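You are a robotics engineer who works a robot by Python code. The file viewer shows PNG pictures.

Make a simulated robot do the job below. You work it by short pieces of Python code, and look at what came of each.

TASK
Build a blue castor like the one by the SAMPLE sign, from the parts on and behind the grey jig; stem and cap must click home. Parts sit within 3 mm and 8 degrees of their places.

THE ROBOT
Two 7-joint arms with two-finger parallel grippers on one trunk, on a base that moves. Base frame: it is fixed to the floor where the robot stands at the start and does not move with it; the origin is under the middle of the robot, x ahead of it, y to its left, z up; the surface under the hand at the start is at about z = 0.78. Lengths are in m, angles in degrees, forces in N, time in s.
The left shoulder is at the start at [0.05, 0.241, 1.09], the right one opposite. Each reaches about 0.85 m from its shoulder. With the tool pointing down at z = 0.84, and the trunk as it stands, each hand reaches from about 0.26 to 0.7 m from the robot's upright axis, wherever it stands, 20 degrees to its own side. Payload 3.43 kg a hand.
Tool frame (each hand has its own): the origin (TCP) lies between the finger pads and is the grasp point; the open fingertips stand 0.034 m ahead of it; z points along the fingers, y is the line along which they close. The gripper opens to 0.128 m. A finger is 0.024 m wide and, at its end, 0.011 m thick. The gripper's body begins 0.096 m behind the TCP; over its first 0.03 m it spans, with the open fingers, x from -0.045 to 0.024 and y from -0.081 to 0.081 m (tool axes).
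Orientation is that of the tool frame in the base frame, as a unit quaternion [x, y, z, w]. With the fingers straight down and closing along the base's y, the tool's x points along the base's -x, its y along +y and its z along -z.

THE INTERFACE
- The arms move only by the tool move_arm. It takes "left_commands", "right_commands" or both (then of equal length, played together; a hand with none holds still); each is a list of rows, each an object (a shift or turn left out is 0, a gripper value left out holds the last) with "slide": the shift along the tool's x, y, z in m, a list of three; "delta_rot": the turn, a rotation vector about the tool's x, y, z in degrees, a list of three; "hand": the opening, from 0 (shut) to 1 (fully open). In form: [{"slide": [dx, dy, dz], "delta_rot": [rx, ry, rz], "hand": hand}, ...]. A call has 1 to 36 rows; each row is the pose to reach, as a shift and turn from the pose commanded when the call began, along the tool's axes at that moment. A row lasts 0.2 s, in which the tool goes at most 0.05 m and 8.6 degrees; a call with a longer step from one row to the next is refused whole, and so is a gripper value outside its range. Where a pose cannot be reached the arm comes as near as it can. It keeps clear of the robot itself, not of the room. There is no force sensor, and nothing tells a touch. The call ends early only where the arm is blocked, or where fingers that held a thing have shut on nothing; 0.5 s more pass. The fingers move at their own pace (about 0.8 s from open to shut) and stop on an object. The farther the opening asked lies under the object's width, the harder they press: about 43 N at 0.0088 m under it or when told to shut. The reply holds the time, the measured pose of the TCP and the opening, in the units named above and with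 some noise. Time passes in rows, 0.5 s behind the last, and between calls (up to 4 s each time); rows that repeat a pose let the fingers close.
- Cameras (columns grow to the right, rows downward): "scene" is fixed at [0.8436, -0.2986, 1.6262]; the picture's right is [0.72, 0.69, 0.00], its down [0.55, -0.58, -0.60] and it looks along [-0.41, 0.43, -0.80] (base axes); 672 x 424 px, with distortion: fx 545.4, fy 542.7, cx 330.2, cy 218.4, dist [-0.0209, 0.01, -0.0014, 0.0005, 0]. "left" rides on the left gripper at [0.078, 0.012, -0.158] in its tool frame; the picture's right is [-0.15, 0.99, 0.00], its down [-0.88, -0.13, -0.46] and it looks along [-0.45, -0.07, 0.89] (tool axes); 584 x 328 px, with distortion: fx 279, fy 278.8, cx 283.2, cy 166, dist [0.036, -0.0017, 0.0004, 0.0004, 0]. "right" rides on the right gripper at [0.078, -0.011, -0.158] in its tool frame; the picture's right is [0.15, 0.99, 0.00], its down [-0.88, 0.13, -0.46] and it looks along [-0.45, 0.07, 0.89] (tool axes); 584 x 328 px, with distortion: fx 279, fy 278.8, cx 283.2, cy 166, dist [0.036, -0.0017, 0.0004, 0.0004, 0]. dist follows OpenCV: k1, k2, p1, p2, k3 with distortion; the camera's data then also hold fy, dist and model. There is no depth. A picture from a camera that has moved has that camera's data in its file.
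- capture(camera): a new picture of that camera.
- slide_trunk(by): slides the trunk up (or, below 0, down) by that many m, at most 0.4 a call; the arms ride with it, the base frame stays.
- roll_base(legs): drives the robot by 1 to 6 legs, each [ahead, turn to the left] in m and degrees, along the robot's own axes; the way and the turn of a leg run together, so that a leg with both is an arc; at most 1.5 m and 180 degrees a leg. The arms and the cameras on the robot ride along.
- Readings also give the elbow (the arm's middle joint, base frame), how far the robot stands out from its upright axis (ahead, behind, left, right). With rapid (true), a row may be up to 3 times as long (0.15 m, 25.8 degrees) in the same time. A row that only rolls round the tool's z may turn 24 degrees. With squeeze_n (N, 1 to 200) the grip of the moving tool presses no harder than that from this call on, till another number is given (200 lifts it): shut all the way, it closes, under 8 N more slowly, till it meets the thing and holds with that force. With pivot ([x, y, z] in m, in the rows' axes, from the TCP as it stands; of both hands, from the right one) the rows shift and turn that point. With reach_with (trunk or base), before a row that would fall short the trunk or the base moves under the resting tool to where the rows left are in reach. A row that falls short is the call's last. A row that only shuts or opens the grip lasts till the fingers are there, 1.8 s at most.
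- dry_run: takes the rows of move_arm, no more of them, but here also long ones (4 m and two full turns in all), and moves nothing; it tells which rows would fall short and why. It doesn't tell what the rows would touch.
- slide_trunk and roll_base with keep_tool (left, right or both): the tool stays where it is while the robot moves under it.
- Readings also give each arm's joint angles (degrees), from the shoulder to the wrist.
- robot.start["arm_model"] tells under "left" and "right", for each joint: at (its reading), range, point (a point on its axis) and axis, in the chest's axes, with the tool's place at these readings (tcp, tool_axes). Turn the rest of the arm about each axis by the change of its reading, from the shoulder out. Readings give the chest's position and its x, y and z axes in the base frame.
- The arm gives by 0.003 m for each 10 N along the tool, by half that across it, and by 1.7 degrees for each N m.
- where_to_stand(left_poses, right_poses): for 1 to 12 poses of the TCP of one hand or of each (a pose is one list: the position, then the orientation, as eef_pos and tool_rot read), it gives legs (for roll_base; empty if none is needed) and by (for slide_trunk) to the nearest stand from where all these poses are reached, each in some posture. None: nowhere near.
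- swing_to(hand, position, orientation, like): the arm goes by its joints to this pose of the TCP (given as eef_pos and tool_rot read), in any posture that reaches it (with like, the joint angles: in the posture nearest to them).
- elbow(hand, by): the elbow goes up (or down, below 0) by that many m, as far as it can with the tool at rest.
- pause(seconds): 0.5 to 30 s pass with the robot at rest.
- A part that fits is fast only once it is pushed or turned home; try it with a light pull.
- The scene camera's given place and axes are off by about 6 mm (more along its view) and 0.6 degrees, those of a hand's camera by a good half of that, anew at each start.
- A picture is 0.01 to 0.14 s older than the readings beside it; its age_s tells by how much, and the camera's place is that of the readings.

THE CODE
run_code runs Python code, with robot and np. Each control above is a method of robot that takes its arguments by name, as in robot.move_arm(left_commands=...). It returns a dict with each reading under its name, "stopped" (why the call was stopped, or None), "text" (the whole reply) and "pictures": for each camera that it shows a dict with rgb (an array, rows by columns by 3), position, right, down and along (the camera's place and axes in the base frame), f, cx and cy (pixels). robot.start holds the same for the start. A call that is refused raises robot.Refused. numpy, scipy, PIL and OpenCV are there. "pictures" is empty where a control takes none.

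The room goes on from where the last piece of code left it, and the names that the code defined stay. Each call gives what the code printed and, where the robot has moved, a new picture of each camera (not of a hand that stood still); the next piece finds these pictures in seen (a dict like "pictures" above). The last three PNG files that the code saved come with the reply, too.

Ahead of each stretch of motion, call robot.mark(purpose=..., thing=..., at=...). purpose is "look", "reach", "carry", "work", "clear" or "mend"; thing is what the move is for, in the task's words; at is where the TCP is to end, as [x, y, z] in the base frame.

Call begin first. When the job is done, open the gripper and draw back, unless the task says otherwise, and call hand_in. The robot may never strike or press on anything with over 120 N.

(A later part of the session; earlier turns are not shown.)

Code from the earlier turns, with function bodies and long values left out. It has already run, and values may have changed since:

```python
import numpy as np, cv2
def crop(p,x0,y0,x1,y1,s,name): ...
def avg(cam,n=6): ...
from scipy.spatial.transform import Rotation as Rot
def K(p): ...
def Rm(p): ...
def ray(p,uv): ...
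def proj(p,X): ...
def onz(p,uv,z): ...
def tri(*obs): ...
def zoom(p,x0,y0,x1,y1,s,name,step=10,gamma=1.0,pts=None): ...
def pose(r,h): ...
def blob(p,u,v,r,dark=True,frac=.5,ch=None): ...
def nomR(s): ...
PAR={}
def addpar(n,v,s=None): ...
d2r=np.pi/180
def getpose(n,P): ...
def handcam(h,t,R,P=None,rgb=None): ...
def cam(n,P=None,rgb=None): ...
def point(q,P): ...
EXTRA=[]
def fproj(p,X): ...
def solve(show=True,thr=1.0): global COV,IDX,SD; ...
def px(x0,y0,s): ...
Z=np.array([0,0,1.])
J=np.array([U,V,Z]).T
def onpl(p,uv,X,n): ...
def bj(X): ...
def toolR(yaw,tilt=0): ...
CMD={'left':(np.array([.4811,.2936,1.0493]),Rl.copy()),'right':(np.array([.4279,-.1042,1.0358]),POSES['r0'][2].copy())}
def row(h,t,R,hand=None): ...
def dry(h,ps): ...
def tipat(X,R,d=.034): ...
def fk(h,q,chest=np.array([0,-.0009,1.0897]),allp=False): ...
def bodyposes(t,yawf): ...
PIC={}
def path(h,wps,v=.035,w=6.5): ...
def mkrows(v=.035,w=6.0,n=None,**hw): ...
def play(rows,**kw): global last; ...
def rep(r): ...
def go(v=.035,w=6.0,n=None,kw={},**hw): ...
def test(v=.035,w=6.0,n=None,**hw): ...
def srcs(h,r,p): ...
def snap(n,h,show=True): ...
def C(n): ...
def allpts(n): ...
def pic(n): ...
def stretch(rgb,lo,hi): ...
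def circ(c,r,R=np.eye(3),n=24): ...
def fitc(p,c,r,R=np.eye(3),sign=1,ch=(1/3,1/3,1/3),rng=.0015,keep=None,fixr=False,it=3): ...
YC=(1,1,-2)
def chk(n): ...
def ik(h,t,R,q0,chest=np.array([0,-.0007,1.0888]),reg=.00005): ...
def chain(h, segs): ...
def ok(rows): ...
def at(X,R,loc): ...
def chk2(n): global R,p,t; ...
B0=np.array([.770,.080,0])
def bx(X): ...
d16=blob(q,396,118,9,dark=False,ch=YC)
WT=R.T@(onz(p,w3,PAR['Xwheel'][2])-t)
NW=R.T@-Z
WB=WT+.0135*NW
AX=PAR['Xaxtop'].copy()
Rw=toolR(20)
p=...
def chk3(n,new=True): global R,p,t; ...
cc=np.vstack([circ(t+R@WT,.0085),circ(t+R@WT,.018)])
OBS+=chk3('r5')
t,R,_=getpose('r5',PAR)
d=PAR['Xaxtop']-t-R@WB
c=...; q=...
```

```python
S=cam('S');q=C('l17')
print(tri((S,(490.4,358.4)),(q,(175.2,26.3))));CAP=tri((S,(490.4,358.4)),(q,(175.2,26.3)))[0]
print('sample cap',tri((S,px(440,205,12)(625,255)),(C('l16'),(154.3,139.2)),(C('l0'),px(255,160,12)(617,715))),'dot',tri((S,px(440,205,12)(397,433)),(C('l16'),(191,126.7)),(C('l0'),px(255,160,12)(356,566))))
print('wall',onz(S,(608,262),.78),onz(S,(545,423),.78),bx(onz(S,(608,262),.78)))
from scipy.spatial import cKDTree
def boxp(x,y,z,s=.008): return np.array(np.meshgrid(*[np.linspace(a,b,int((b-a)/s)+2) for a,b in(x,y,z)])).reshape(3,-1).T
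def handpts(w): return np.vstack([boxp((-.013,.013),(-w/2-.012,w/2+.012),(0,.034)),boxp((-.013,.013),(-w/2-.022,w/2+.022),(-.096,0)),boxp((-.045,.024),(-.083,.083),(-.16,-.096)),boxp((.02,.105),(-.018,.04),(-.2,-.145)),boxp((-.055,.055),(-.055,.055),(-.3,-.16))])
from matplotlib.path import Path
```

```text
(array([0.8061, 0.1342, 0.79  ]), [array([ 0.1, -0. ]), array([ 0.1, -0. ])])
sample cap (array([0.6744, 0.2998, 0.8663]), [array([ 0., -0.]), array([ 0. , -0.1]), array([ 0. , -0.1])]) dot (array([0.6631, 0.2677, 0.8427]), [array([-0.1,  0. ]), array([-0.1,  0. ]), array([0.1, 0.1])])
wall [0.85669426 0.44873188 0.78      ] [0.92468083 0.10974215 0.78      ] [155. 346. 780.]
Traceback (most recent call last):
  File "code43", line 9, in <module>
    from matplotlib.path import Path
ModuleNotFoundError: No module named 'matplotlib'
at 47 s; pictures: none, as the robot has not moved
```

```python
poly=np.array([(-240,780),(0,780),(0,857),(11,859),(25,871),(37,890),(63,935),(63,965),(-10,1072),(-240,1072)],np.float32)
g=np.array([(0,v,z) for v in range(-240,70,4) for z in range(780,1076,4) if cv2.pointPolygonTest(poly,(float(v),float(z)),False)>=0])/1000
OB={'lid':cKDTree(B0+g@J.T),'box':cKDTree(B0+boxp((-.16,0),(-.02,.002),(.78,.857))@J.T),'sign':cKDTree(B0+boxp((-.048,-.016),(.045,.16),(.78,.817))@J.T),'sample':cKDTree(np.vstack([boxp((.648,.70),(.274,.326),(.78,.868)),boxp((.63,.68),(.245,.29),(.82,.843))]))}
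def clear(t,R,w=.042):
    P_=t+handpts(w)@R.T;return {k:round(v.query(P_)[0].min()*1000) for k,v in OB.items()}
q0=np.array(last['left_joint angles'])
for yaw,tl in((134,-42),(125,-43),(125,-38),(118,-38),(118,-33),(130,-38)):
    R=toolR(yaw,tl);tg=tipat([CAP[0],CAP[1],.789],R)
    print(yaw,tl,clear(tg,R),clear(tg+.04*Z,R)['lid'])
    for dx in(.10,.13,.16):
        ch=np.array([dx,0,1.09]);q1,e=ik('left',tg,R,q0,ch);q2,e2=ik('left',tipat(AX,toolR(100,tl)),toolR(100,tl),q0,ch);print('    ',dx,q1.round(),round(e,4),q2.round(),round(e2,4))
print('chest front?',[onpl(S,uv,np.zeros(3),np.array([0,1.,0])).round(3) for uv in((130,55),(140,110),(150,165))])
```

```text
134 -42 {'lid': 17, 'box': 30, 'sign': 3, 'sample': 29} 13
     0.1 [ 78.  33. -87.  63. -82.  42. -24.] 0.0001 [ 76.  71. -84. 124. -74.  50. -36.] 0.0
     0.13 [ 77.  39. -88.  74. -87.  41. -16.] 0.0001 [ 76.  75. -85. 130. -76.  49. -34.] 0.0
     0.16 [ 76.  44. -87.  83. -93.  40.  -9.] 0.0001 [ 76.  80. -86. 137. -79.  47. -32.] 0.0001
125 -43 {'lid': 24, 'box': 30, 'sign': 5, 'sample': 26} 19
     0.1 [ 76.  31. -82.  54. -72.  49. -44.] 0.0001 [ 76.  72. -84. 124. -73.  49. -38.] 0.0
     0.13 [ 75.  37. -84.  66. -75.  46. -37.] 0.0001 [ 75.  76. -85. 130. -75.  47. -35.] 0.0
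     0.16 [ 75.  43. -85.  77. -79.  43. -31.] 0.0 [ 75.  80. -86. 136. -78.  46. -33.] 0.0
125 -38 {'lid': 12, 'box': 29, 'sign': 7, 'sample': 42} 16
     0.1 [ 79.  28. -84.  51. -74.  53. -41.] 0.0001 [ 79.  69. -85. 125. -78.  54. -31.] 0.0
     0.13 [ 78.  34. -86.  64. -77.  50. -34.] 0.0001 [ 78.  73. -85. 131. -80.  53. -28.] 0.0
     0.16 [ 78.  40. -87.  75. -81.  48. -27.] 0.0 [ 78.  77. -85. 137. -82.  52. -25.] 0.0001
118 -38 {'lid': 17, 'box': 30, 'sign': 10, 'sample': 41} 20
     0.1 [ 78.  24. -81.  41. -70.  60. -55.] 0.0002 [ 79.  69. -85. 125. -78.  54. -31.] 0.0
     0.13 [ 78.  32. -83.  56. -72.  56. -47.] 0.0001 [ 78.  73. -85. 131. -80.  53. -28.] 0.0
     0.16 [ 77.  38. -85.  68. -75.  53. -41.] 0.0001 [ 78.  77. -85. 137. -82.  52. -25.] 0.0001
118 -33 {'lid': 6, 'box': 30, 'sign': 11, 'sample': 57} 17
     0.1 [ 81.  20. -84.  37. -72.  63. -53.] 0.0003 [ 82.  66. -85. 125. -81.  59. -25.] 0.0
     0.13 [ 80.  29. -86.  54. -74.  59. -44.] 0.0001 [ 81.  69. -85. 131. -83.  59. -21.] 0.0001
     0.16 [ 80.  35. -87.  66. -77.  57. -37.] 0.0001 [ 80.  73. -85. 137. -85.  58. -18.] 0.0001
130 -38 {'lid': 8, 'box': 29, 'sign': 5, 'sample': 42} 13
     0.1 [ 79.  30. -86.  56. -78.  49. -31.] 0.0001 [ 79.  69. -85. 125. -78.  54. -31.] 0.0
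     0.13 [ 79.  36. -88.  68. -82.  47. -24.] 0.0 [ 78.  73. -85. 131. -80.  53. -28.] 0.0
     0.16 [ 79.  41. -88.  79. -87.  46. -17.] 0.0 [ 78.  77. -85. 137. -82.  52. -25.] 0.0001
chest front? [array([0.143, 0.   , 1.101]), array([0.107, 0.   , 0.966]), array([0.06 , 0.   , 0.785])]
at 47 s; pictures: none, as the robot has not moved
```

```python
OB['sign']=cKDTree(B0+np.vstack([boxp((-.048,-.016),(.045,.16),(.78,.787),.003),boxp((-.036,-.023),(.045,.162),(.787,.816),.003)])@J.T)
OB['wall']=cKDTree(B0+boxp((.155,.156),(-.1,.5),(.78,1.2))@J.T)
for yaw,tl in((118,-42),(114,-42),(110,-42),(114,-45)):
    R=toolR(yaw,tl);tg=tipat([CAP[0],CAP[1],.7895],R)+.005*np.array([-np.cos(yaw*d2r),-np.sin(yaw*d2r),0])
    print(yaw,tl,clear(tg,R,.036),clear(tg-.03*R[:,2]+.01*Z,R,.036),clear(tg-.06*R[:,2]+.04*Z,R,.036))
    for dx in(.14,.15):
        ch=np.array([dx,0,1.09]);q1,e=ik('left',tg,R,q0,ch);q2,e2=ik('left',tipat(AX,toolR(90,tl)),toolR(90,tl),q0,ch);print('    ',dx,q1.round(),round(e,4),q2.round(),round(e2,4))
t,R=CMD['left']
for dx in(.05,.1,.14,.16):print(dx,clear(t+[dx,0,0],R))
zoom(seen['scene'],0,0,360,400,3,'a.png',step=20,pts=proj(S,[[x,y,.78] for x in(.1,.2,.3) for y in(-.1,0,.1)]))
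```

```text
118 -42 {'lid': 22, 'box': 30, 'sign': 19, 'sample': 30, 'wall': 49} {'lid': 39, 'box': 44, 'sign': 28, 'sample': 42, 'wall': 55} {'lid': 27, 'box': 66, 'sign': 56, 'sample': 75, 'wall': 61}
     0.14 [ 75.  35. -82.  61. -71.  52. -48.] 0.0001 [ 75.  73. -84. 126. -68.  54. -47.] 0.0
     0.15 [ 75.  37. -82.  65. -71.  51. -46.] 0.0001 [ 75.  74. -84. 128. -69.  54. -47.] 0.0
114 -42 {'lid': 25, 'box': 31, 'sign': 21, 'sample': 29, 'wall': 43} {'lid': 42, 'box': 46, 'sign': 29, 'sample': 40, 'wall': 48} {'lid': 30, 'box': 68, 'sign': 57, 'sample': 74, 'wall': 52}
     0.14 [ 75.  33. -80.  57. -68.  56. -55.] 0.0001 [ 75.  73. -84. 126. -68.  54. -47.] 0.0
     0.15 [ 75.  35. -81.  61. -69.  55. -53.] 0.0001 [ 75.  74. -84. 128. -69.  54. -47.] 0.0
110 -42 {'lid': 28, 'box': 31, 'sign': 23, 'sample': 29, 'wall': 38} {'lid': 45, 'box': 48, 'sign': 31, 'sample': 37, 'wall': 41} {'lid': 32, 'box': 71, 'sign': 59, 'sample': 74, 'wall': 44}
     0.14 [ 75.  31. -79.  51. -66.  60. -62.] 0.0002 [ 75.  73. -84. 126. -68.  54. -47.] 0.0
     0.15 [ 75.  33. -79.  56. -67.  59. -60.] 0.0001 [ 75.  74. -84. 128. -69.  54. -47.] 0.0
114 -45 {'lid': 32, 'box': 31, 'sign': 20, 'sample': 20, 'wall': 44} {'lid': 45, 'box': 47, 'sign': 27, 'sample': 31, 'wall': 49} {'lid': 33, 'box': 70, 'sign': 55, 'sample': 65, 'wall': 54}
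     0.14 [ 73.  34. -78.  57. -66.  54. -58.] 0.0001 [ 74.  74. -84. 125. -65.  52. -52.] 0.0
     0.15 [ 73.  36. -79.  61. -67.  53. -56.] 0.0001 [ 74.  76. -84. 127. -65.  52. -52.] 0.0
0.05 {'lid': 185, 'box': 194, 'sign': 136, 'sample': 51, 'wall': 249}
0.1 {'lid': 153, 'box': 185, 'sign': 111, 'sample': 38, 'wall': 199}
0.14 {'lid': 130, 'box': 178, 'sign': 99, 'sample': 38, 'wall': 160}
0.16 {'lid': 118, 'box': 175, 'sign': 95, 'sample': 39, 'wall': 141}
at 47 s; pictures: a.png
```

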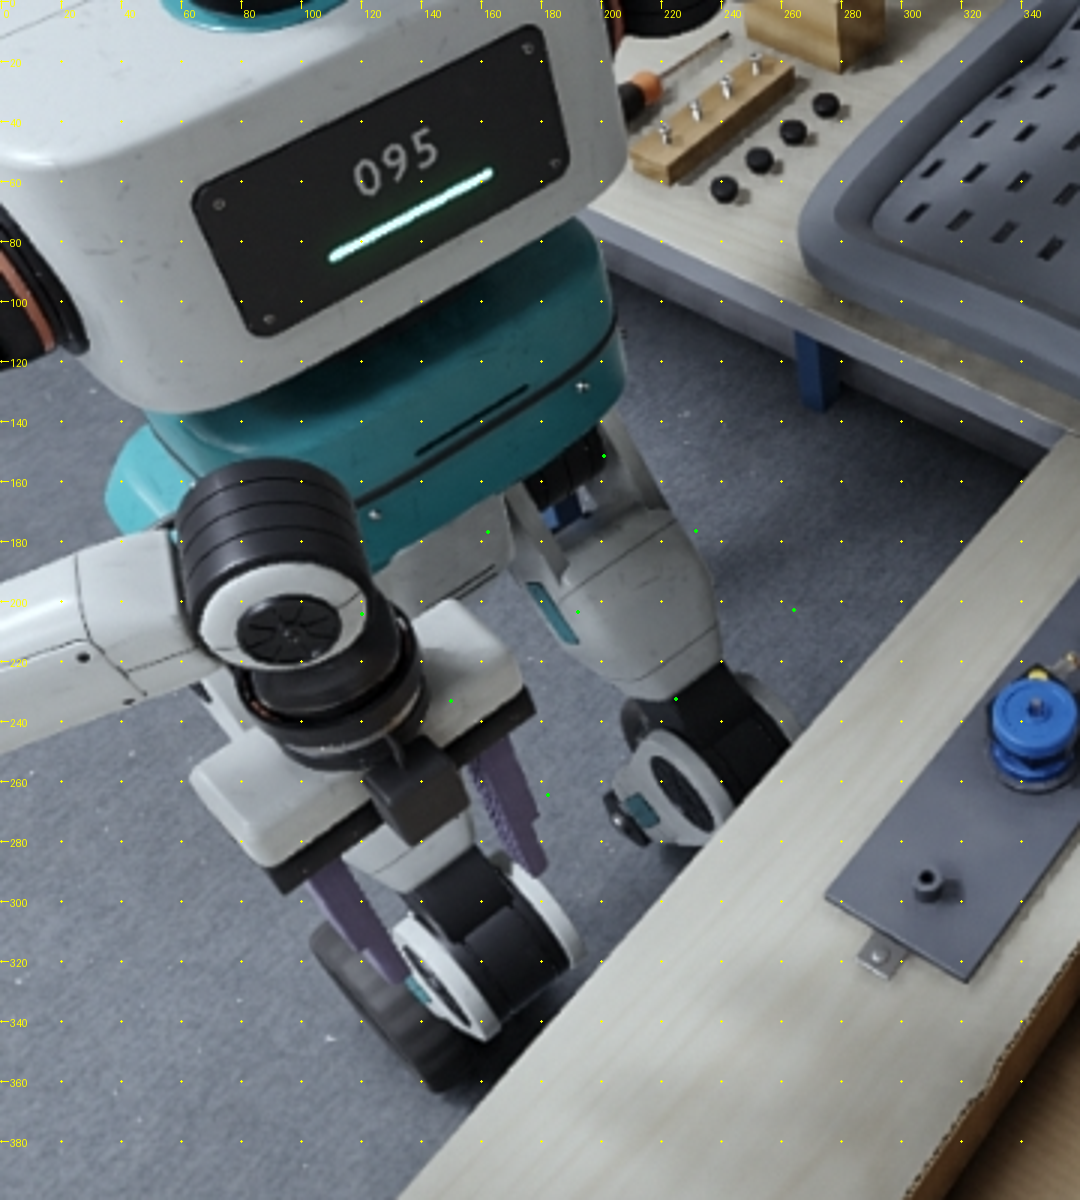

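```python
print('seat bracket',onz(S,(520,42),.80),onz(S,(520,42),.85))
snap('r7','right',False);PIC['S18']=avg('scene',4)['rgb']
b0=np.array(last['robot x, y, heading']);pre_=last
robot.mark(purpose='reach',thing='cap',at=(CMD['left'][0]+[.14,0,0]).tolist())
r=last=robot.roll_base(legs=[[.14,0]]);print(r['text'])
b1=np.array(r['robot x, y, heading']);dR=Rot.from_euler('z',b1[2]-b0[2],degrees=True).as_matrix()
for h in CMD: CMD[h]=(dR@(CMD[h][0]-[b0[0],b0[1],0])+[b1[0],b1[1],0],dR@CMD[h][1])
rep(r);snap('l18','left');snap('r8','right')
zoom(C('l18'),0,0,584,328,2,'a.png',step=50,pts=np.vstack([allpts('l18'),proj(C('l18'),[CAP,[0.6744,0.2998,0.8663]])]))
```

```text
seat bracket [0.38614624 0.88939962 0.8       ] [0.41423445 0.81736311 0.85      ]
time: 48.7
left_eef_pos: [0.6689, 0.2754, 0.9394]
left_tool_rot: [0.824, -0.43, 0.326, 0.171]
left_gripper_width: 0.042
left_joint angles: [84.1, 72.1, -78.9, 100.1, -69.1, 57.8, -32.6]
left_elbow: [0.3023, 0.5316, 1.0819]
right_eef_pos: [0.5415, -0.1986, 0.9299]
right_tool_rot: [0.0, 1.0, 0.001, -0.003]
right_gripper_width: 0.0705
right_joint angles: [98.4, 49.3, -85.4, 114.9, -80.2, 97.7, -113.5]
right_elbow: [0.4043, -0.4612, 1.122]
trunk travel left (down, up): [-0.261, 0.14]
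robot x, y, heading: [0.1428, -0.0041, -0.0]
stands out: [0.574, 0.28, 0.592, 0.524]
chest position: [0.1395, -0.0003, 1.0904]
chest axes: [[1.0, 0.0, -0.0003], [0.0, 1.0, 0.0], [0.0003, 0.0, 1.0]]
t 48.7 stopped None chest [0.1395, -0.0003, 1.0904]
left cmd [0.6757 0.2685 0.94  ] err mm [-6.8  6.9 -0.6] deg [-0.22 -0.05 -0.05] w 0.042 [84.1, 72.1, -78.9, 100.1, -69.1, 57.8, -32.6]
right cmd [ 0.5448 -0.2063  0.93  ] err mm [-3.3  7.7 -0.1] deg [0.11 0.34 0.1 ] w 0.0705 [98.4, 49.3, -85.4, 114.9, -80.2, 97.7, -113.5]
l18 eef [-6.78  6.93 -0.6  -0.22 -0.05 -0.05]
l18 fk [-6.31  7.53  0.1  -0.14 -0.13  0.05]
l18 cam [-3.23  7.98 -1.07 -0.17 -0.11 -0.01]
r8 eef [-3.35  7.7  -0.1   0.11  0.34  0.1 ]
r8 fk [-4.67  6.91  0.66 -0.05  0.17  0.08]
r8 cam [-4.45  7.4   1.05 -0.01  0.25  0.12]
at 49 s; pictures: scene, right, left, a.png
```

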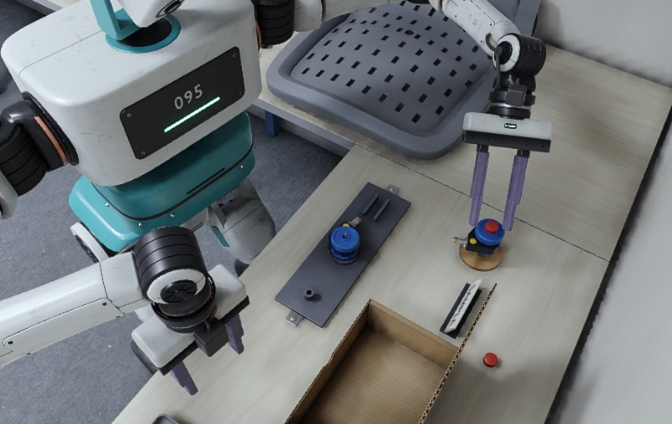

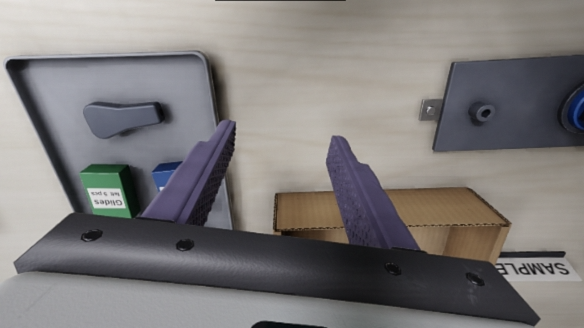

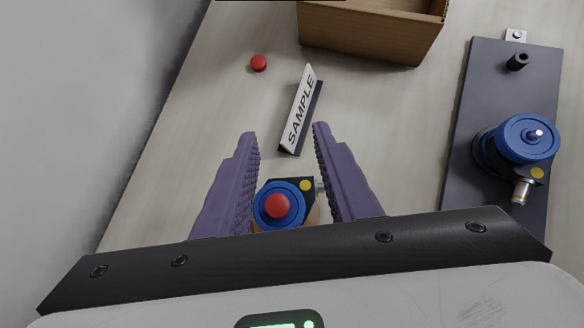

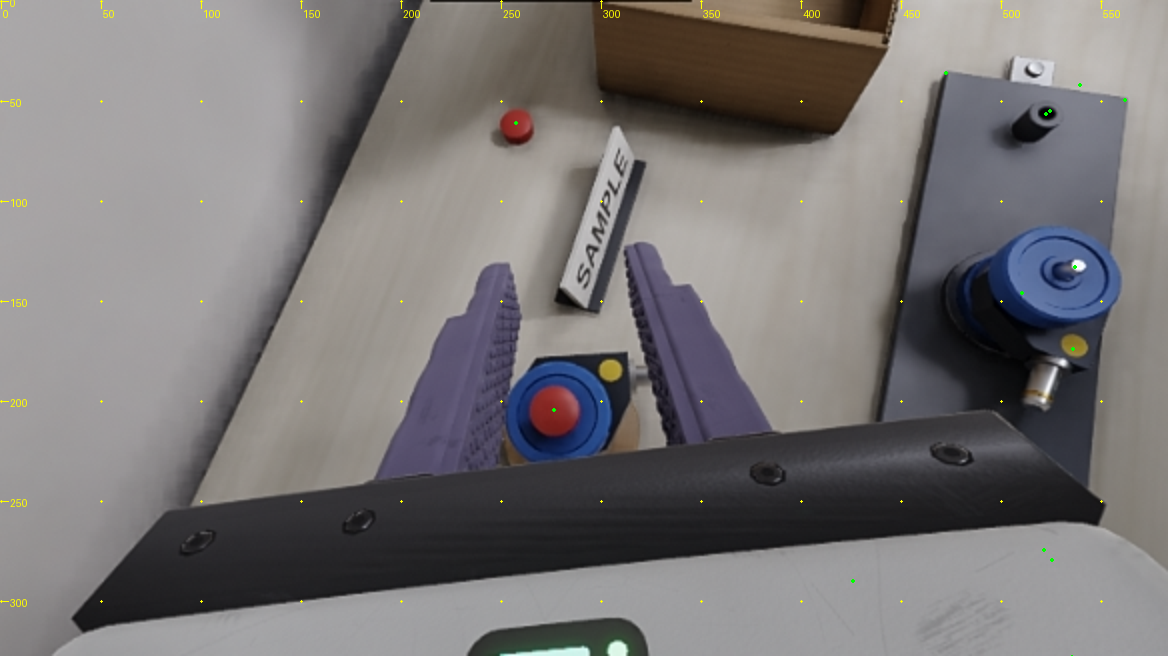

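```python
CMD['left']=(np.array([.67,.275,.94]),toolR(125,-43));CMD['right']=(np.array([.54,-.2,.93]),toolR(0))
Rc=toolR(114,-42);fw=np.array([-np.cos(114*d2r),-np.sin(114*d2r),0])
tgc=tipat([CAP[0],CAP[1],.7895],Rc)+.005*fw
rows=chain('left',[('go',[([.738,.262,.918],toolR(118,-42)),(tgc-.06*Rc[:,2]+.022*Z,Rc),(tgc-.022*Rc[:,2]+.006*Z,Rc,.29)],.02)])
t0,R0_=CMD['left'];mn=[]
for e in rows['left_commands']:
    cl=clear(t0+R0_@e['slide'],R0_@Rot.from_rotvec(e['delta_rot'],degrees=True).as_matrix(),.04);mn.append(min(cl.values()));print(cl)
if min(mn)>=20 and ok(rows):
    robot.mark(purpose='reach',thing='cap',at=tgc.tolist())
    play(rows);snap('l19','left');p=C('l19')
    zoom(p,230,75,340,175,9,'a.png',step=5,gamma=.8,pts=proj(p,np.vstack([circ(CAP,.0105),circ(CAP-.01*Z,.0105)])))
```

```text
{'lid': 125, 'box': 176, 'sign': 95, 'sample': 36, 'wall': 151}
{'lid': 116, 'box': 171, 'sign': 88, 'sample': 34, 'wall': 133}
{'lid': 105, 'box': 163, 'sign': 80, 'sample': 35, 'wall': 112}
{'lid': 96, 'box': 155, 'sign': 72, 'sample': 40, 'wall': 95}
{'lid': 89, 'box': 145, 'sign': 66, 'sample': 43, 'wall': 82}
{'lid': 78, 'box': 130, 'sign': 60, 'sample': 51, 'wall': 72}
{'lid': 64, 'box': 110, 'sign': 56, 'sample': 61, 'wall': 64}
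{'lid': 51, 'box': 89, 'sign': 50, 'sample': 69, 'wall': 58}
{'lid': 41, 'box': 70, 'sign': 45, 'sample': 60, 'wall': 54}
{'lid': 36, 'box': 57, 'sign': 38, 'sample': 53, 'wall': 51}
{'lid': 39, 'box': 48, 'sign': 33, 'sample': 45, 'wall': 48}
{'lid': 41, 'box': 42, 'sign': 27, 'sample': 40, 'wall': 47}
{'lid': 42, 'box': 40, 'sign': 22, 'sample': 37, 'wall': 46}
every row is in reach
t 51.8 stopped None chest [0.1398, -0.0003, 1.0904]
left cmd [0.7929 0.1639 0.8371] err mm [ 1.1 -0.8  0.5] deg [-0.12 -0.11  0.17] w 0.0368 [76.4, 36.3, -79.2, 60.4, -68.3, 57.8, -53.0]
right cmd [ 0.54 -0.2   0.93] err mm [1.9 1.4 0.2] deg [0.11 0.34 0.  ] w 0.0705 [98.4, 49.4, -85.4, 114.9, -80.2, 97.7, -113.6]
l19 eef [ 1.11 -0.76  0.48 -0.12 -0.11  0.17]
l19 fk [-1.07 -0.67  0.56 -0.16 -0.    0.05]
l19 cam [ 1.17  0.4   0.39 -0.21  0.06  0.16]
at 52 s; pictures: scene, left, a.png
```

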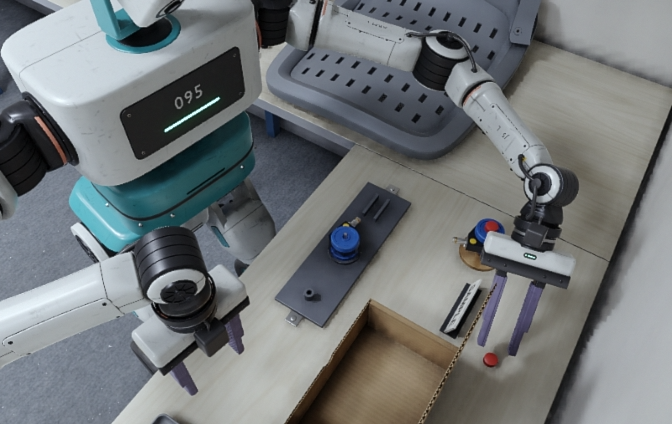

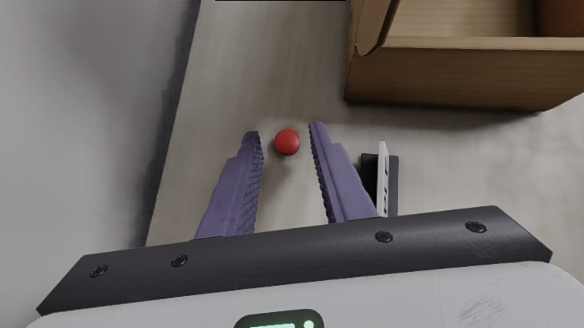

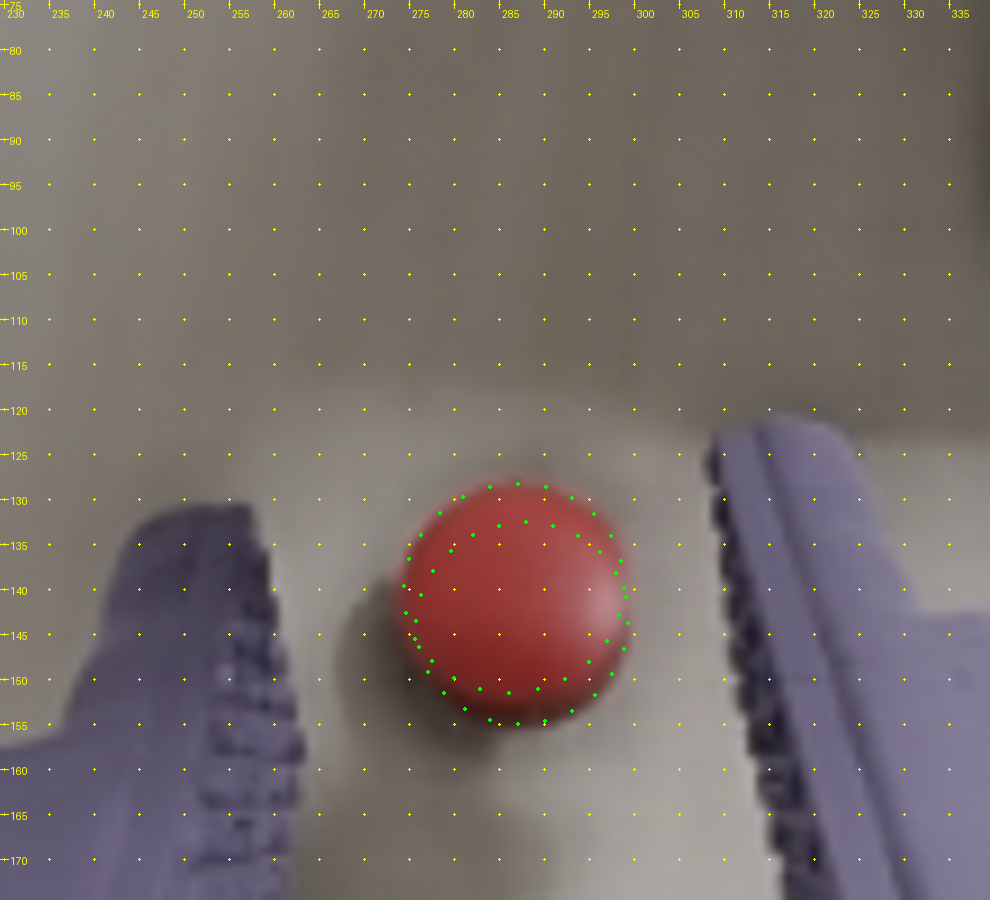

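```python
t,R,_=getpose('l19',PAR);off=(t+R[:,2]*.034)-(CMD['left'][0]+Rc[:,2]*.034);print(off)
tgc=tipat([CAP[0],CAP[1],.7894],Rc)+.008*fw-off;print(clear(tgc,Rc,.034))
play(chain('left',[('go',[(tgc,Rc)],.01),('grip',0.)]))
snap('l20','left');p=C('l20');PIC['S20']=avg('scene',4)['rgb']
cc=np.vstack([circ(CAP,.011),circ(CAP-.01*Z,.011)])
zoom(p,245,105,325,185,12,'a.png',step=5,gamma=.8,pts=proj(p,cc))
zoom(cam('S',rgb=PIC['S20']),465,330,520,385,16,'b.png',step=5,gamma=.8,pts=proj(cam('S'),cc))
```

```text
[ 0.00045941 -0.00039584  0.00054001]
{'lid': 22, 'box': 30, 'sign': 22, 'sample': 29, 'wall': 43}
t 53.8 stopped None chest [0.1399, -0.0003, 1.0904]
left cmd [0.7996 0.1481 0.8141] err mm [ 1.   0.6 -1.2] deg [-0.21 -0.05  0.14] w 0.0208 [74.5, 32.5, -79.3, 56.1, -68.5, 56.1, -54.8]
right cmd [ 0.54 -0.2   0.93] err mm [2.  1.4 0.1] deg [0.11 0.34 0.  ] w 0.0705 [98.4, 49.4, -85.4, 114.9, -80.2, 97.7, -113.6]
l20 eef [ 0.96  0.63 -1.23 -0.21 -0.05  0.14]
l20 fk [-0.05 -0.35 -0.11 -0.24  0.1   0.13]
l20 cam [ 2.32  1.85 -1.76 -0.2   0.1   0.21]
at 54 s; pictures: scene, left, a.png, b.png
```

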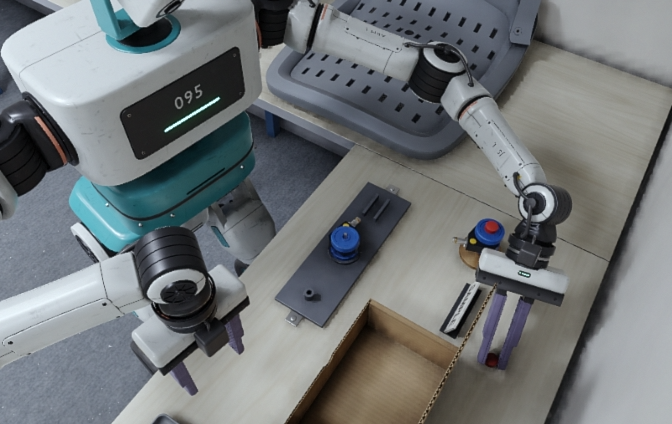

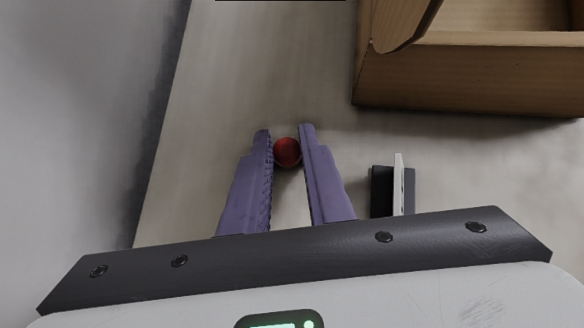

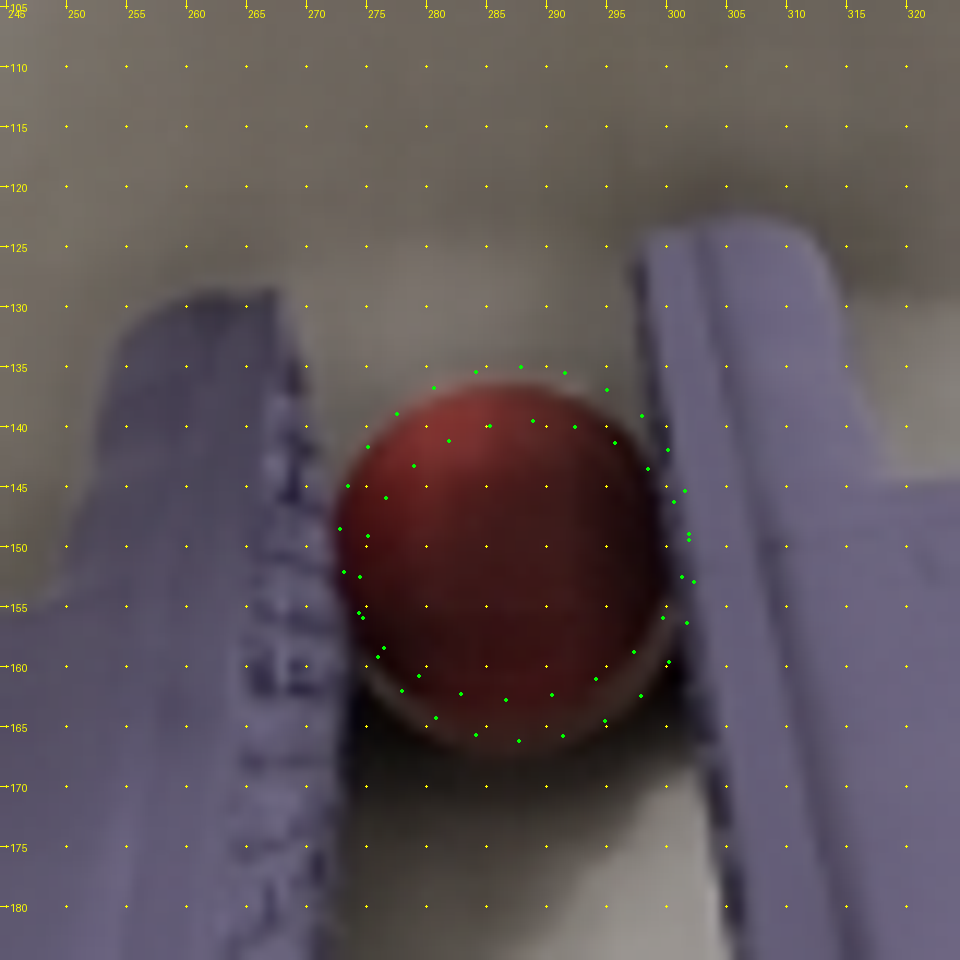

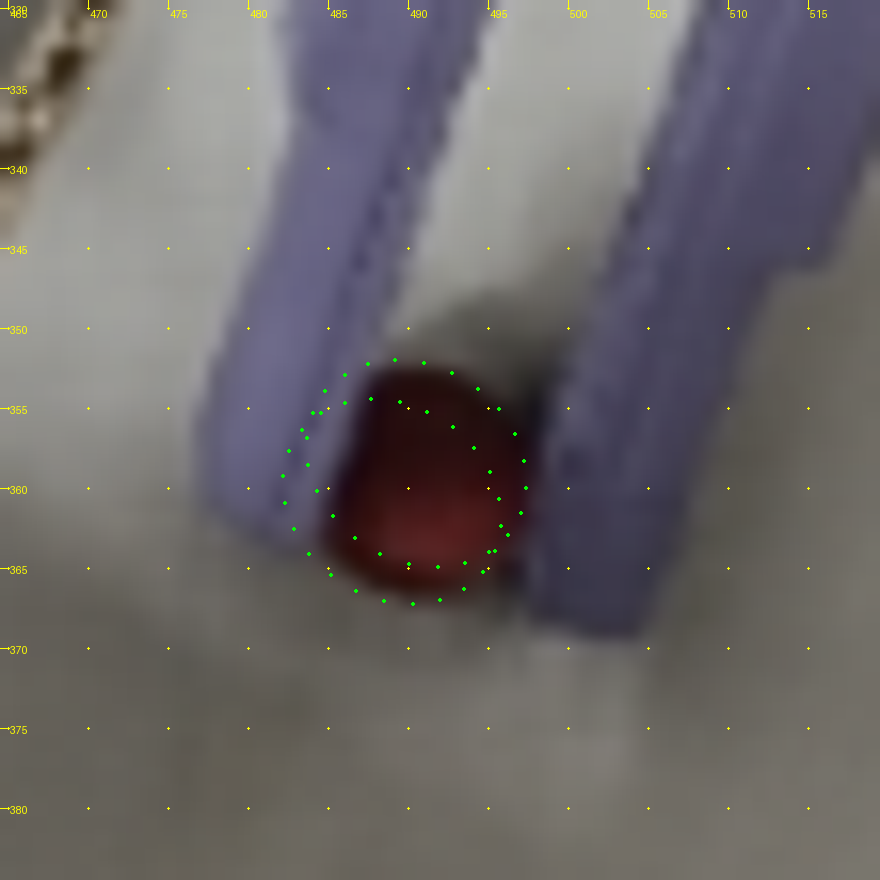

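```python
t,R,_=getpose('l20',PAR);p=C('l20')
CT=R.T@(onz(p,(286.2,150.2),.790)-t);NC=R.T@-Z;CB=CT+.010*NC;print(CT,CB)
Rp=toolR(100,-42);c=CMD['left'][0];AX=PAR['Xaxtop'].copy();bk=np.array([np.cos(100*d2r),np.sin(100*d2r),0])
endp=at(AX+.022*bk+.008*Z,Rp,CB)
rows=chain('left',[('go',[(c-.012*Rc[:,2]+.012*Z,Rc),(c-.065*Rc[:,2]+.026*Z,Rc),([.73,.255,.925],toolR(112,-42)),([.62,.235,.935],toolR(106,-42)),(endp+[.02,.012,.018],toolR(101,-42)),(endp,Rp)],.028)])
t0,R0_=CMD['left'];mn=[]
for e in rows['left_commands']:
    cl=clear(t0+R0_@e['slide'],R0_@Rot.from_rotvec(e['delta_rot'],degrees=True).as_matrix(),.022);mn.append(min(cl.values()))
print(mn)
if min(mn)>=20 and ok(rows):
    robot.mark(purpose='carry',thing='cap',at=at(AX-.008*Z,Rp,CB).tolist())
    play(rows);snap('l21','left');p=C('l21');t,R,_=getpose('l21',PAR);PIC['S21']=avg('scene',4)['rgb']
    cc=np.vstack([circ(t+R@CT,.011),circ(t+R@CB,.011),circ(AX,.003)])
    zoom(p,240,90,340,185,10,'a.png',step=5,gamma=.8,pts=proj(p,cc))
    zoom(cam('S',rgb=PIC['S21']),320,200,375,265,15,'b.png',step=5,gamma=.8,pts=proj(cam('S'),cc))
```

```text
[-0.00474855  0.00004424  0.02686389] [-0.01146244  0.00002109  0.03427491]
[29, 33, 36, 39, 48, 64, 51, 46, 43, 44, 50, 56, 63, 72, 89, 103, 108, 110, 112]
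every row is in reach
t 58.0 stopped None chest [0.1398, -0.0003, 1.0904]
left cmd [0.4868 0.1594 0.883 ] err mm [-0.4  0.7 -0.7] deg [-0.07 -0.21 -0.1 ] w 0.0207 [76.1, 79.9, -82.4, 133.0, -72.8, 50.7, -36.0]
right cmd [ 0.54 -0.2   0.93] err mm [2.  1.4 0.2] deg [0.11 0.34 0.  ] w 0.0705 [98.4, 49.4, -85.4, 114.9, -80.1, 97.7, -113.6]
l21 eef [-0.44  0.66 -0.7  -0.07 -0.21 -0.1 ]
l21 fk [-1.36 -0.34  0.52 -0.1  -0.15 -0.19]
l21 cam [ 1.72  1.69  0.4  -0.05 -0.23 -0.03]
at 58 s; pictures: scene, left, a.png, b.png
```

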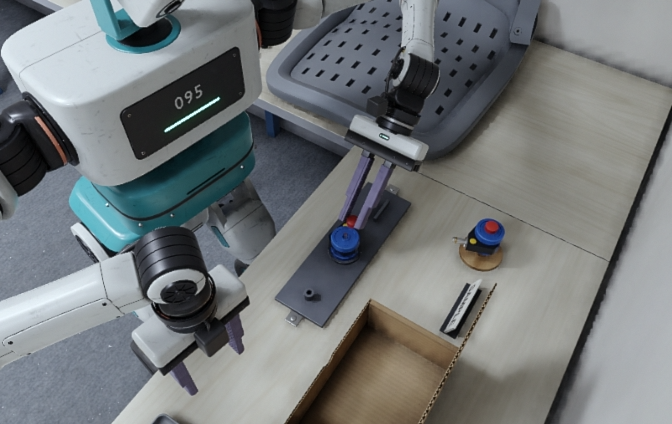

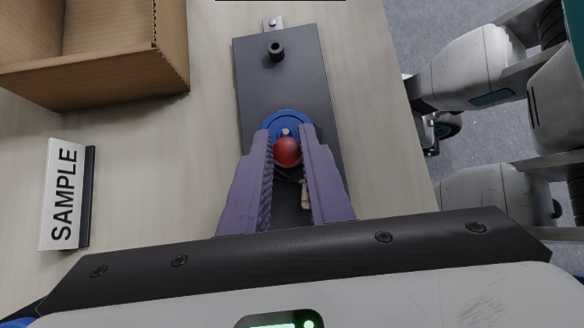

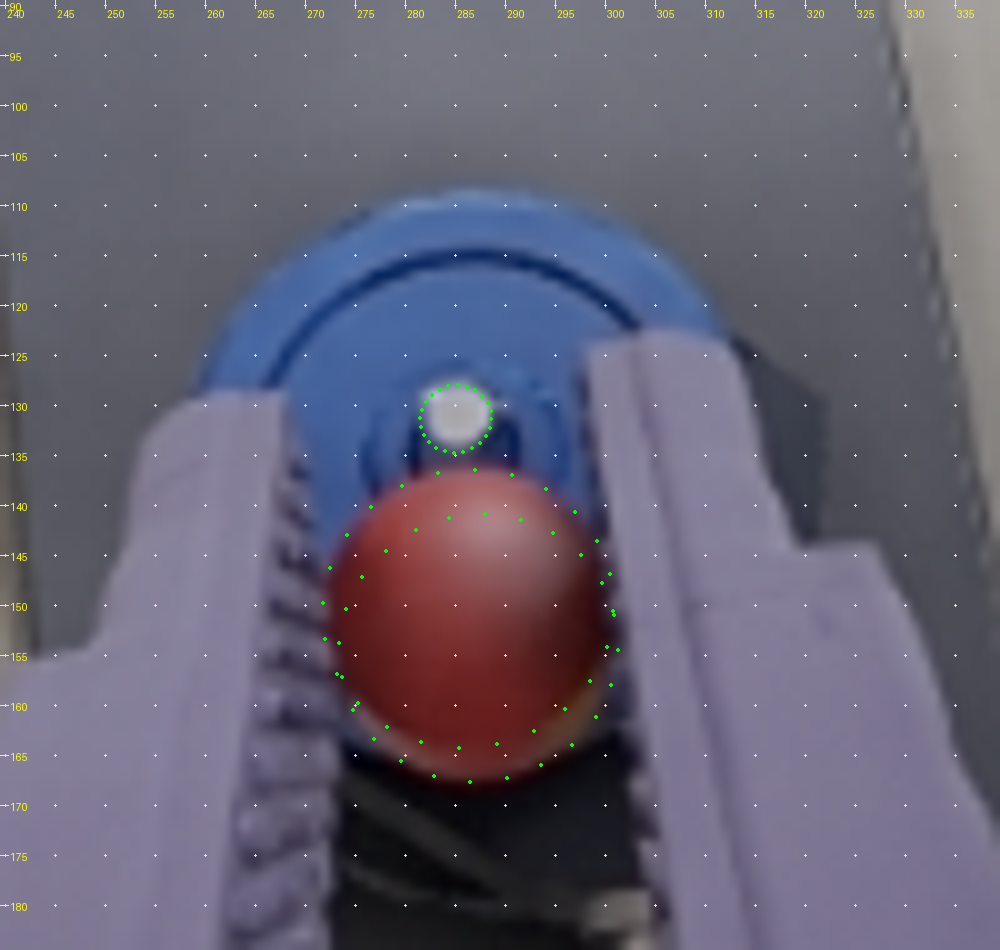

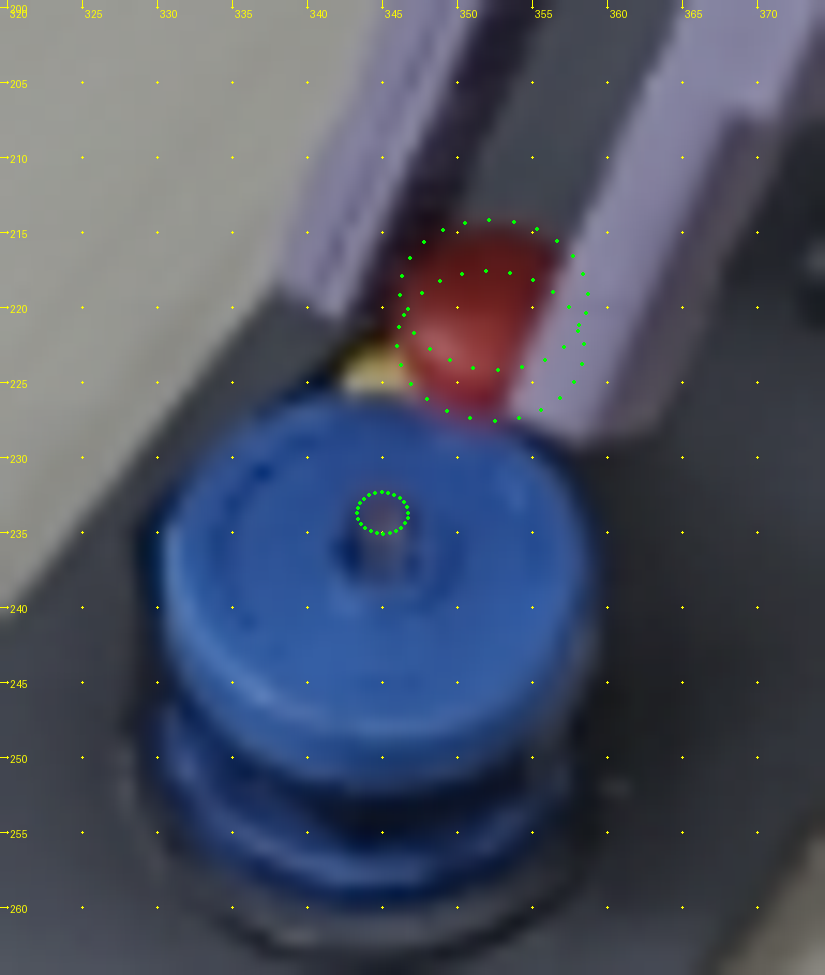

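```python
def groove(p,c,keep):
    a=fitc(p,c,.0178,sign=-1,keep=keep,fixr=True,ch=(0,.5,.5));b=fitc(p,c,.0190,sign=1,keep=keep,fixr=True,ch=(0,.5,.5));return tuple((np.array(a)+b)/2)
def hold(p): return fitc(p,onz(p,blob(p,*proj(p,PAR['Xholder'])[0],6)[0],.8037),.0045)
addpar('Xax2',AX);addpar('Xgr',AX-.0095*Z)
EXTRA.append(lambda P:[(P['Xax2'][2]-P['Xaxtop'][2])/.0002,(P['Xgr'][2]-P['Xaxtop'][2]+.0095)/.0005])
for n,uv in(('l17',(392,78.4)),('l18',(538.5,132.5)),('l21',(285,131))):
    q=C(n);b=blob(q,*uv,6,dark=False,ch=(1,0,0));print(n,b);OBS+=[(n,'ax2',b[0],.25),(n,'holder',hold(q),.25)]
kp=lambda u,v:(269<u<295 and v<134.5)
OBS+=[('l21','gr',groove(p,AX-.0095*Z,kp),.15)]
solve(False);print(PAR['Xax2'],PAR['Xgr'])
t,R,_=getpose('l21',PAR);d=PAR['Xax2']-t-R@CB;print('cap->axle',(d*1000).round(2),R@NC)
c=CMD['left'][0]
go(v=.007,left=[(c+d*[.9,.9,0]-.002*Z,Rp),(c+d+.002*Z,Rp)])
def chk4(n,add=True):
    global t,R,p,d
    snap(n,'left',False);p=C(n);PIC['S'+n]=avg('scene',4)['rgb']
    o=[(n,'holder',hold(p),.2)]
    try:o.append((n,'gr',groove(p,PAR['Xgr'],kp),.15))
    except Exception as e:print('no groove')
    OBS.extend(o if add else o[:1]);solve(False);p=C(n);t,R,_=getpose(n,PAR);d=PAR['Xax2']-t-R@CB
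    print('cap->axle',(d*1000).round(2),R@NC,'off',((t-CMD['left'][0])*1000).round(2),'groove pred',proj(p,PAR['Xgr']).round(2))
    cc=np.vstack([circ(t+R@CT,.011),circ(t+R@CB,.011),circ(PAR['Xgr'],.0184)])
    zoom(p,240,95,340,185,10,'a.png',step=5,gamma=.8,pts=proj(p,cc))
    zoom(cam('S',rgb=PIC['S'+n]),320,205,375,265,15,'b.png',step=5,gamma=.8,pts=proj(cam('S'),cc))
chk4('l22')
```

```text
l17 ((392.05, 78.44), (4.7, 5.2))
  circle [403.64  19.16] r 4.56 n 48 rms 0.1 c [514.5  10.2 803.7]
l18 ((538.77, 132.24), (5.5, 7.0))
  circle [523.05  56.2 ] r 4.56 n 48 rms 0.09 c [514.2  10.1 803.7]
l21 ((285.19, 130.76), (6.1, 7.0))
  circle [274.71  45.84] r 4.54 n 48 rms 0.05 c [514.3  11.1 803.7]
  circle [285.95 134.91] r 17.8 n 12 rms 0.06 c [493.3 123.1 832.4]
  circle [285.93 134.47] r 19.0 n 10 rms 0.03 c [493.3 122.7 832.4]
cost 68.8 n 230
  res r0 axtop [1.  0.5]
[0.49295404 0.12297759 0.84208307] [0.49327665 0.12280772 0.8325082 ]
cap->axle [  3.62 -22.79  -7.94] [ 0.00532478  0.00200365 -0.99998382]
t 59.8 stopped None chest [0.1398, -0.0003, 1.0904]
left cmd [0.4905 0.1366 0.8771] err mm [-0.5  0.9 -0.3] deg [-0.17  0.01 -0.19] w 0.0207 [75.5, 75.2, -82.9, 133.0, -77.8, 49.2, -30.1]
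right cmd [ 0.54 -0.2   0.93] err mm [2.  1.4 0.1] deg [0.11 0.34 0.  ] w 0.0705 [98.4, 49.4, -85.4, 114.9, -80.1, 97.7, -113.6]
  circle [276.3   60.46] r 4.56 n 48 rms 0.05 c [514.1  10.8 803.7]
no groove
cost 69.1 n 232
  res r0 axtop [1.  0.5]
cap->axle [-0.57 -0.3  -1.18] [ 0.00287234  0.00088941 -0.99999548] off [ 0.55  0.91 -0.68] groove pred [[288.7  157.44]]
at 60 s; pictures: scene, left, a.png, b.png
```

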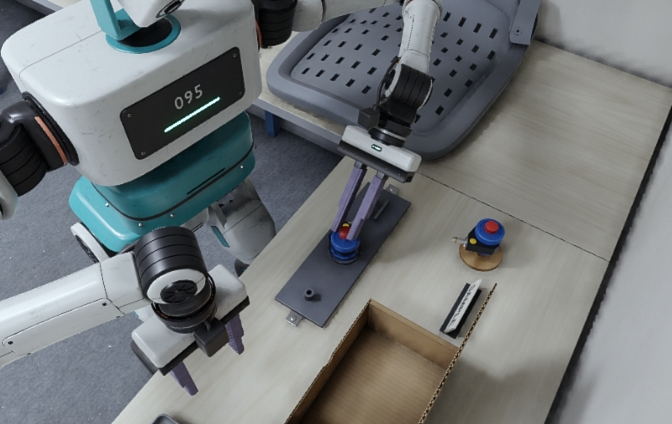

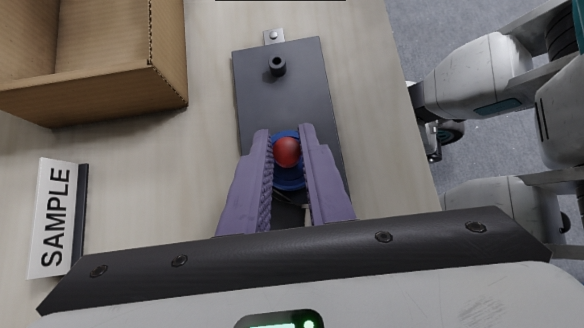

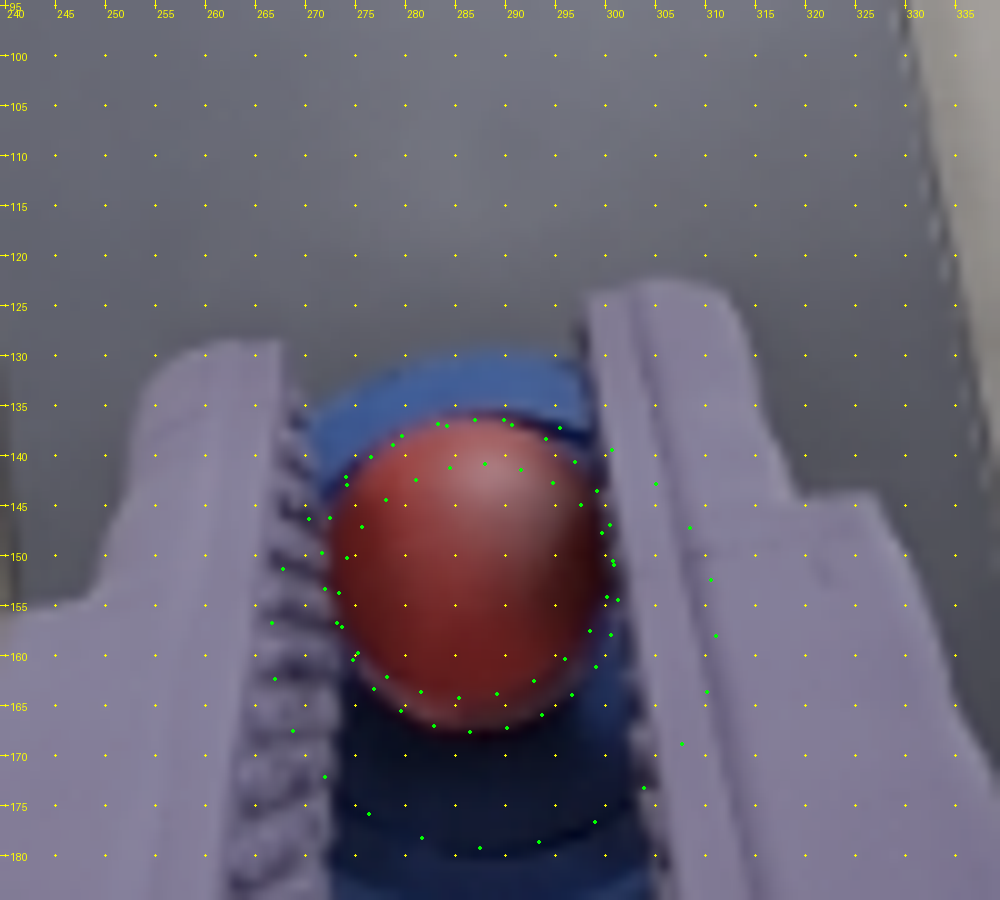

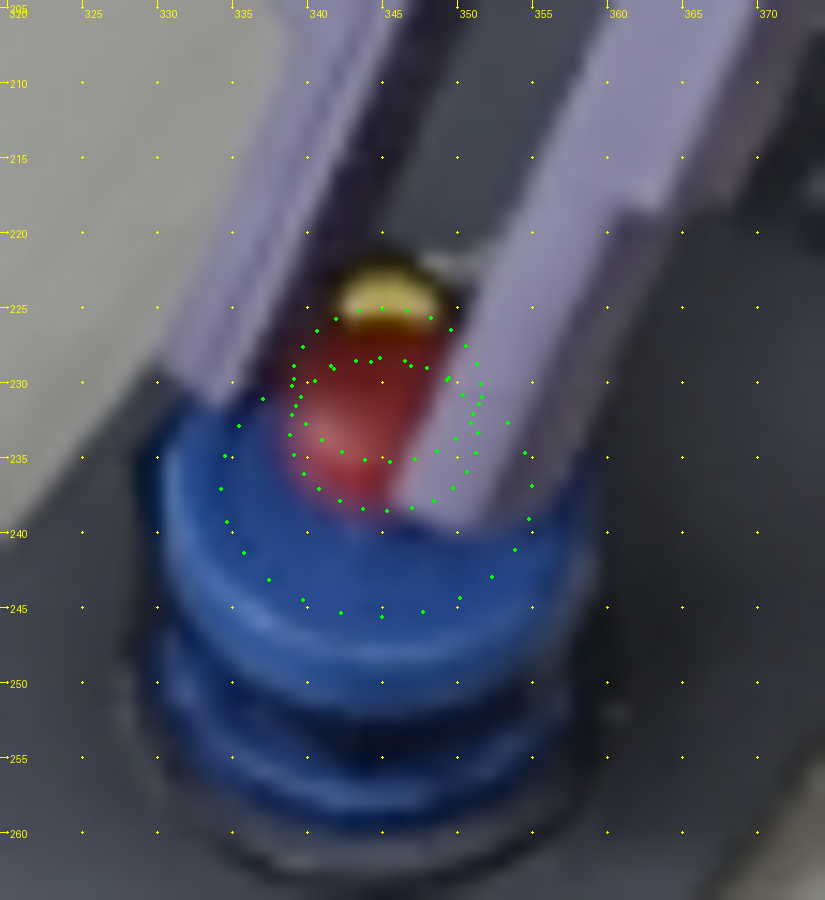

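```python
c=CMD['left'][0];dd=np.array([-.0003,-.0003,0]);kp=lambda u,v:(271<u<295 and v<135)or(276<u<300 and v>170)
robot.mark(purpose='work',thing='cap',at=(c+dd-.0105*Z).tolist())
go(v=.003,left=[(c+dd-.001*Z,Rp),(c+dd-.007*Z,Rp)])
chk4('l23',False)
```

```text
t 61.0 stopped None chest [0.1398, -0.0003, 1.0904]
left cmd [0.4902 0.1363 0.8701] err mm [0.3 1.2 1.5] deg [-0.11 -0.18 -0.02] w 0.0207 [74.6, 75.1, -83.4, 132.8, -78.7, 48.4, -30.5]
right cmd [ 0.54 -0.2   0.93] err mm [1.9 1.4 0.2] deg [0.11 0.34 0.  ] w 0.0705 [98.4, 49.4, -85.4, 114.9, -80.1, 97.7, -113.6]
  circle [275.34  56.22] r 4.56 n 48 rms 0.07 c [514.7  10.1 803.7]
  circle [287.3  155.11] r 17.8 n 11 rms 0.07 c [493.9 122.5 832.5]
  circle [287.63 155.05] r 19.0 n 14 rms 0.15 c [493.6 122.5 832.5]
cost 70.2 n 234
  res r0 axtop [1.  0.5]
cap->axle [-0.3  -0.69  4.88] [ 0.00427782  0.00187538 -0.99998909] off [0.53 1.56 0.31] groove pred [[287.8  154.79]]
at 61 s; pictures: scene, left, a.png, b.png
```

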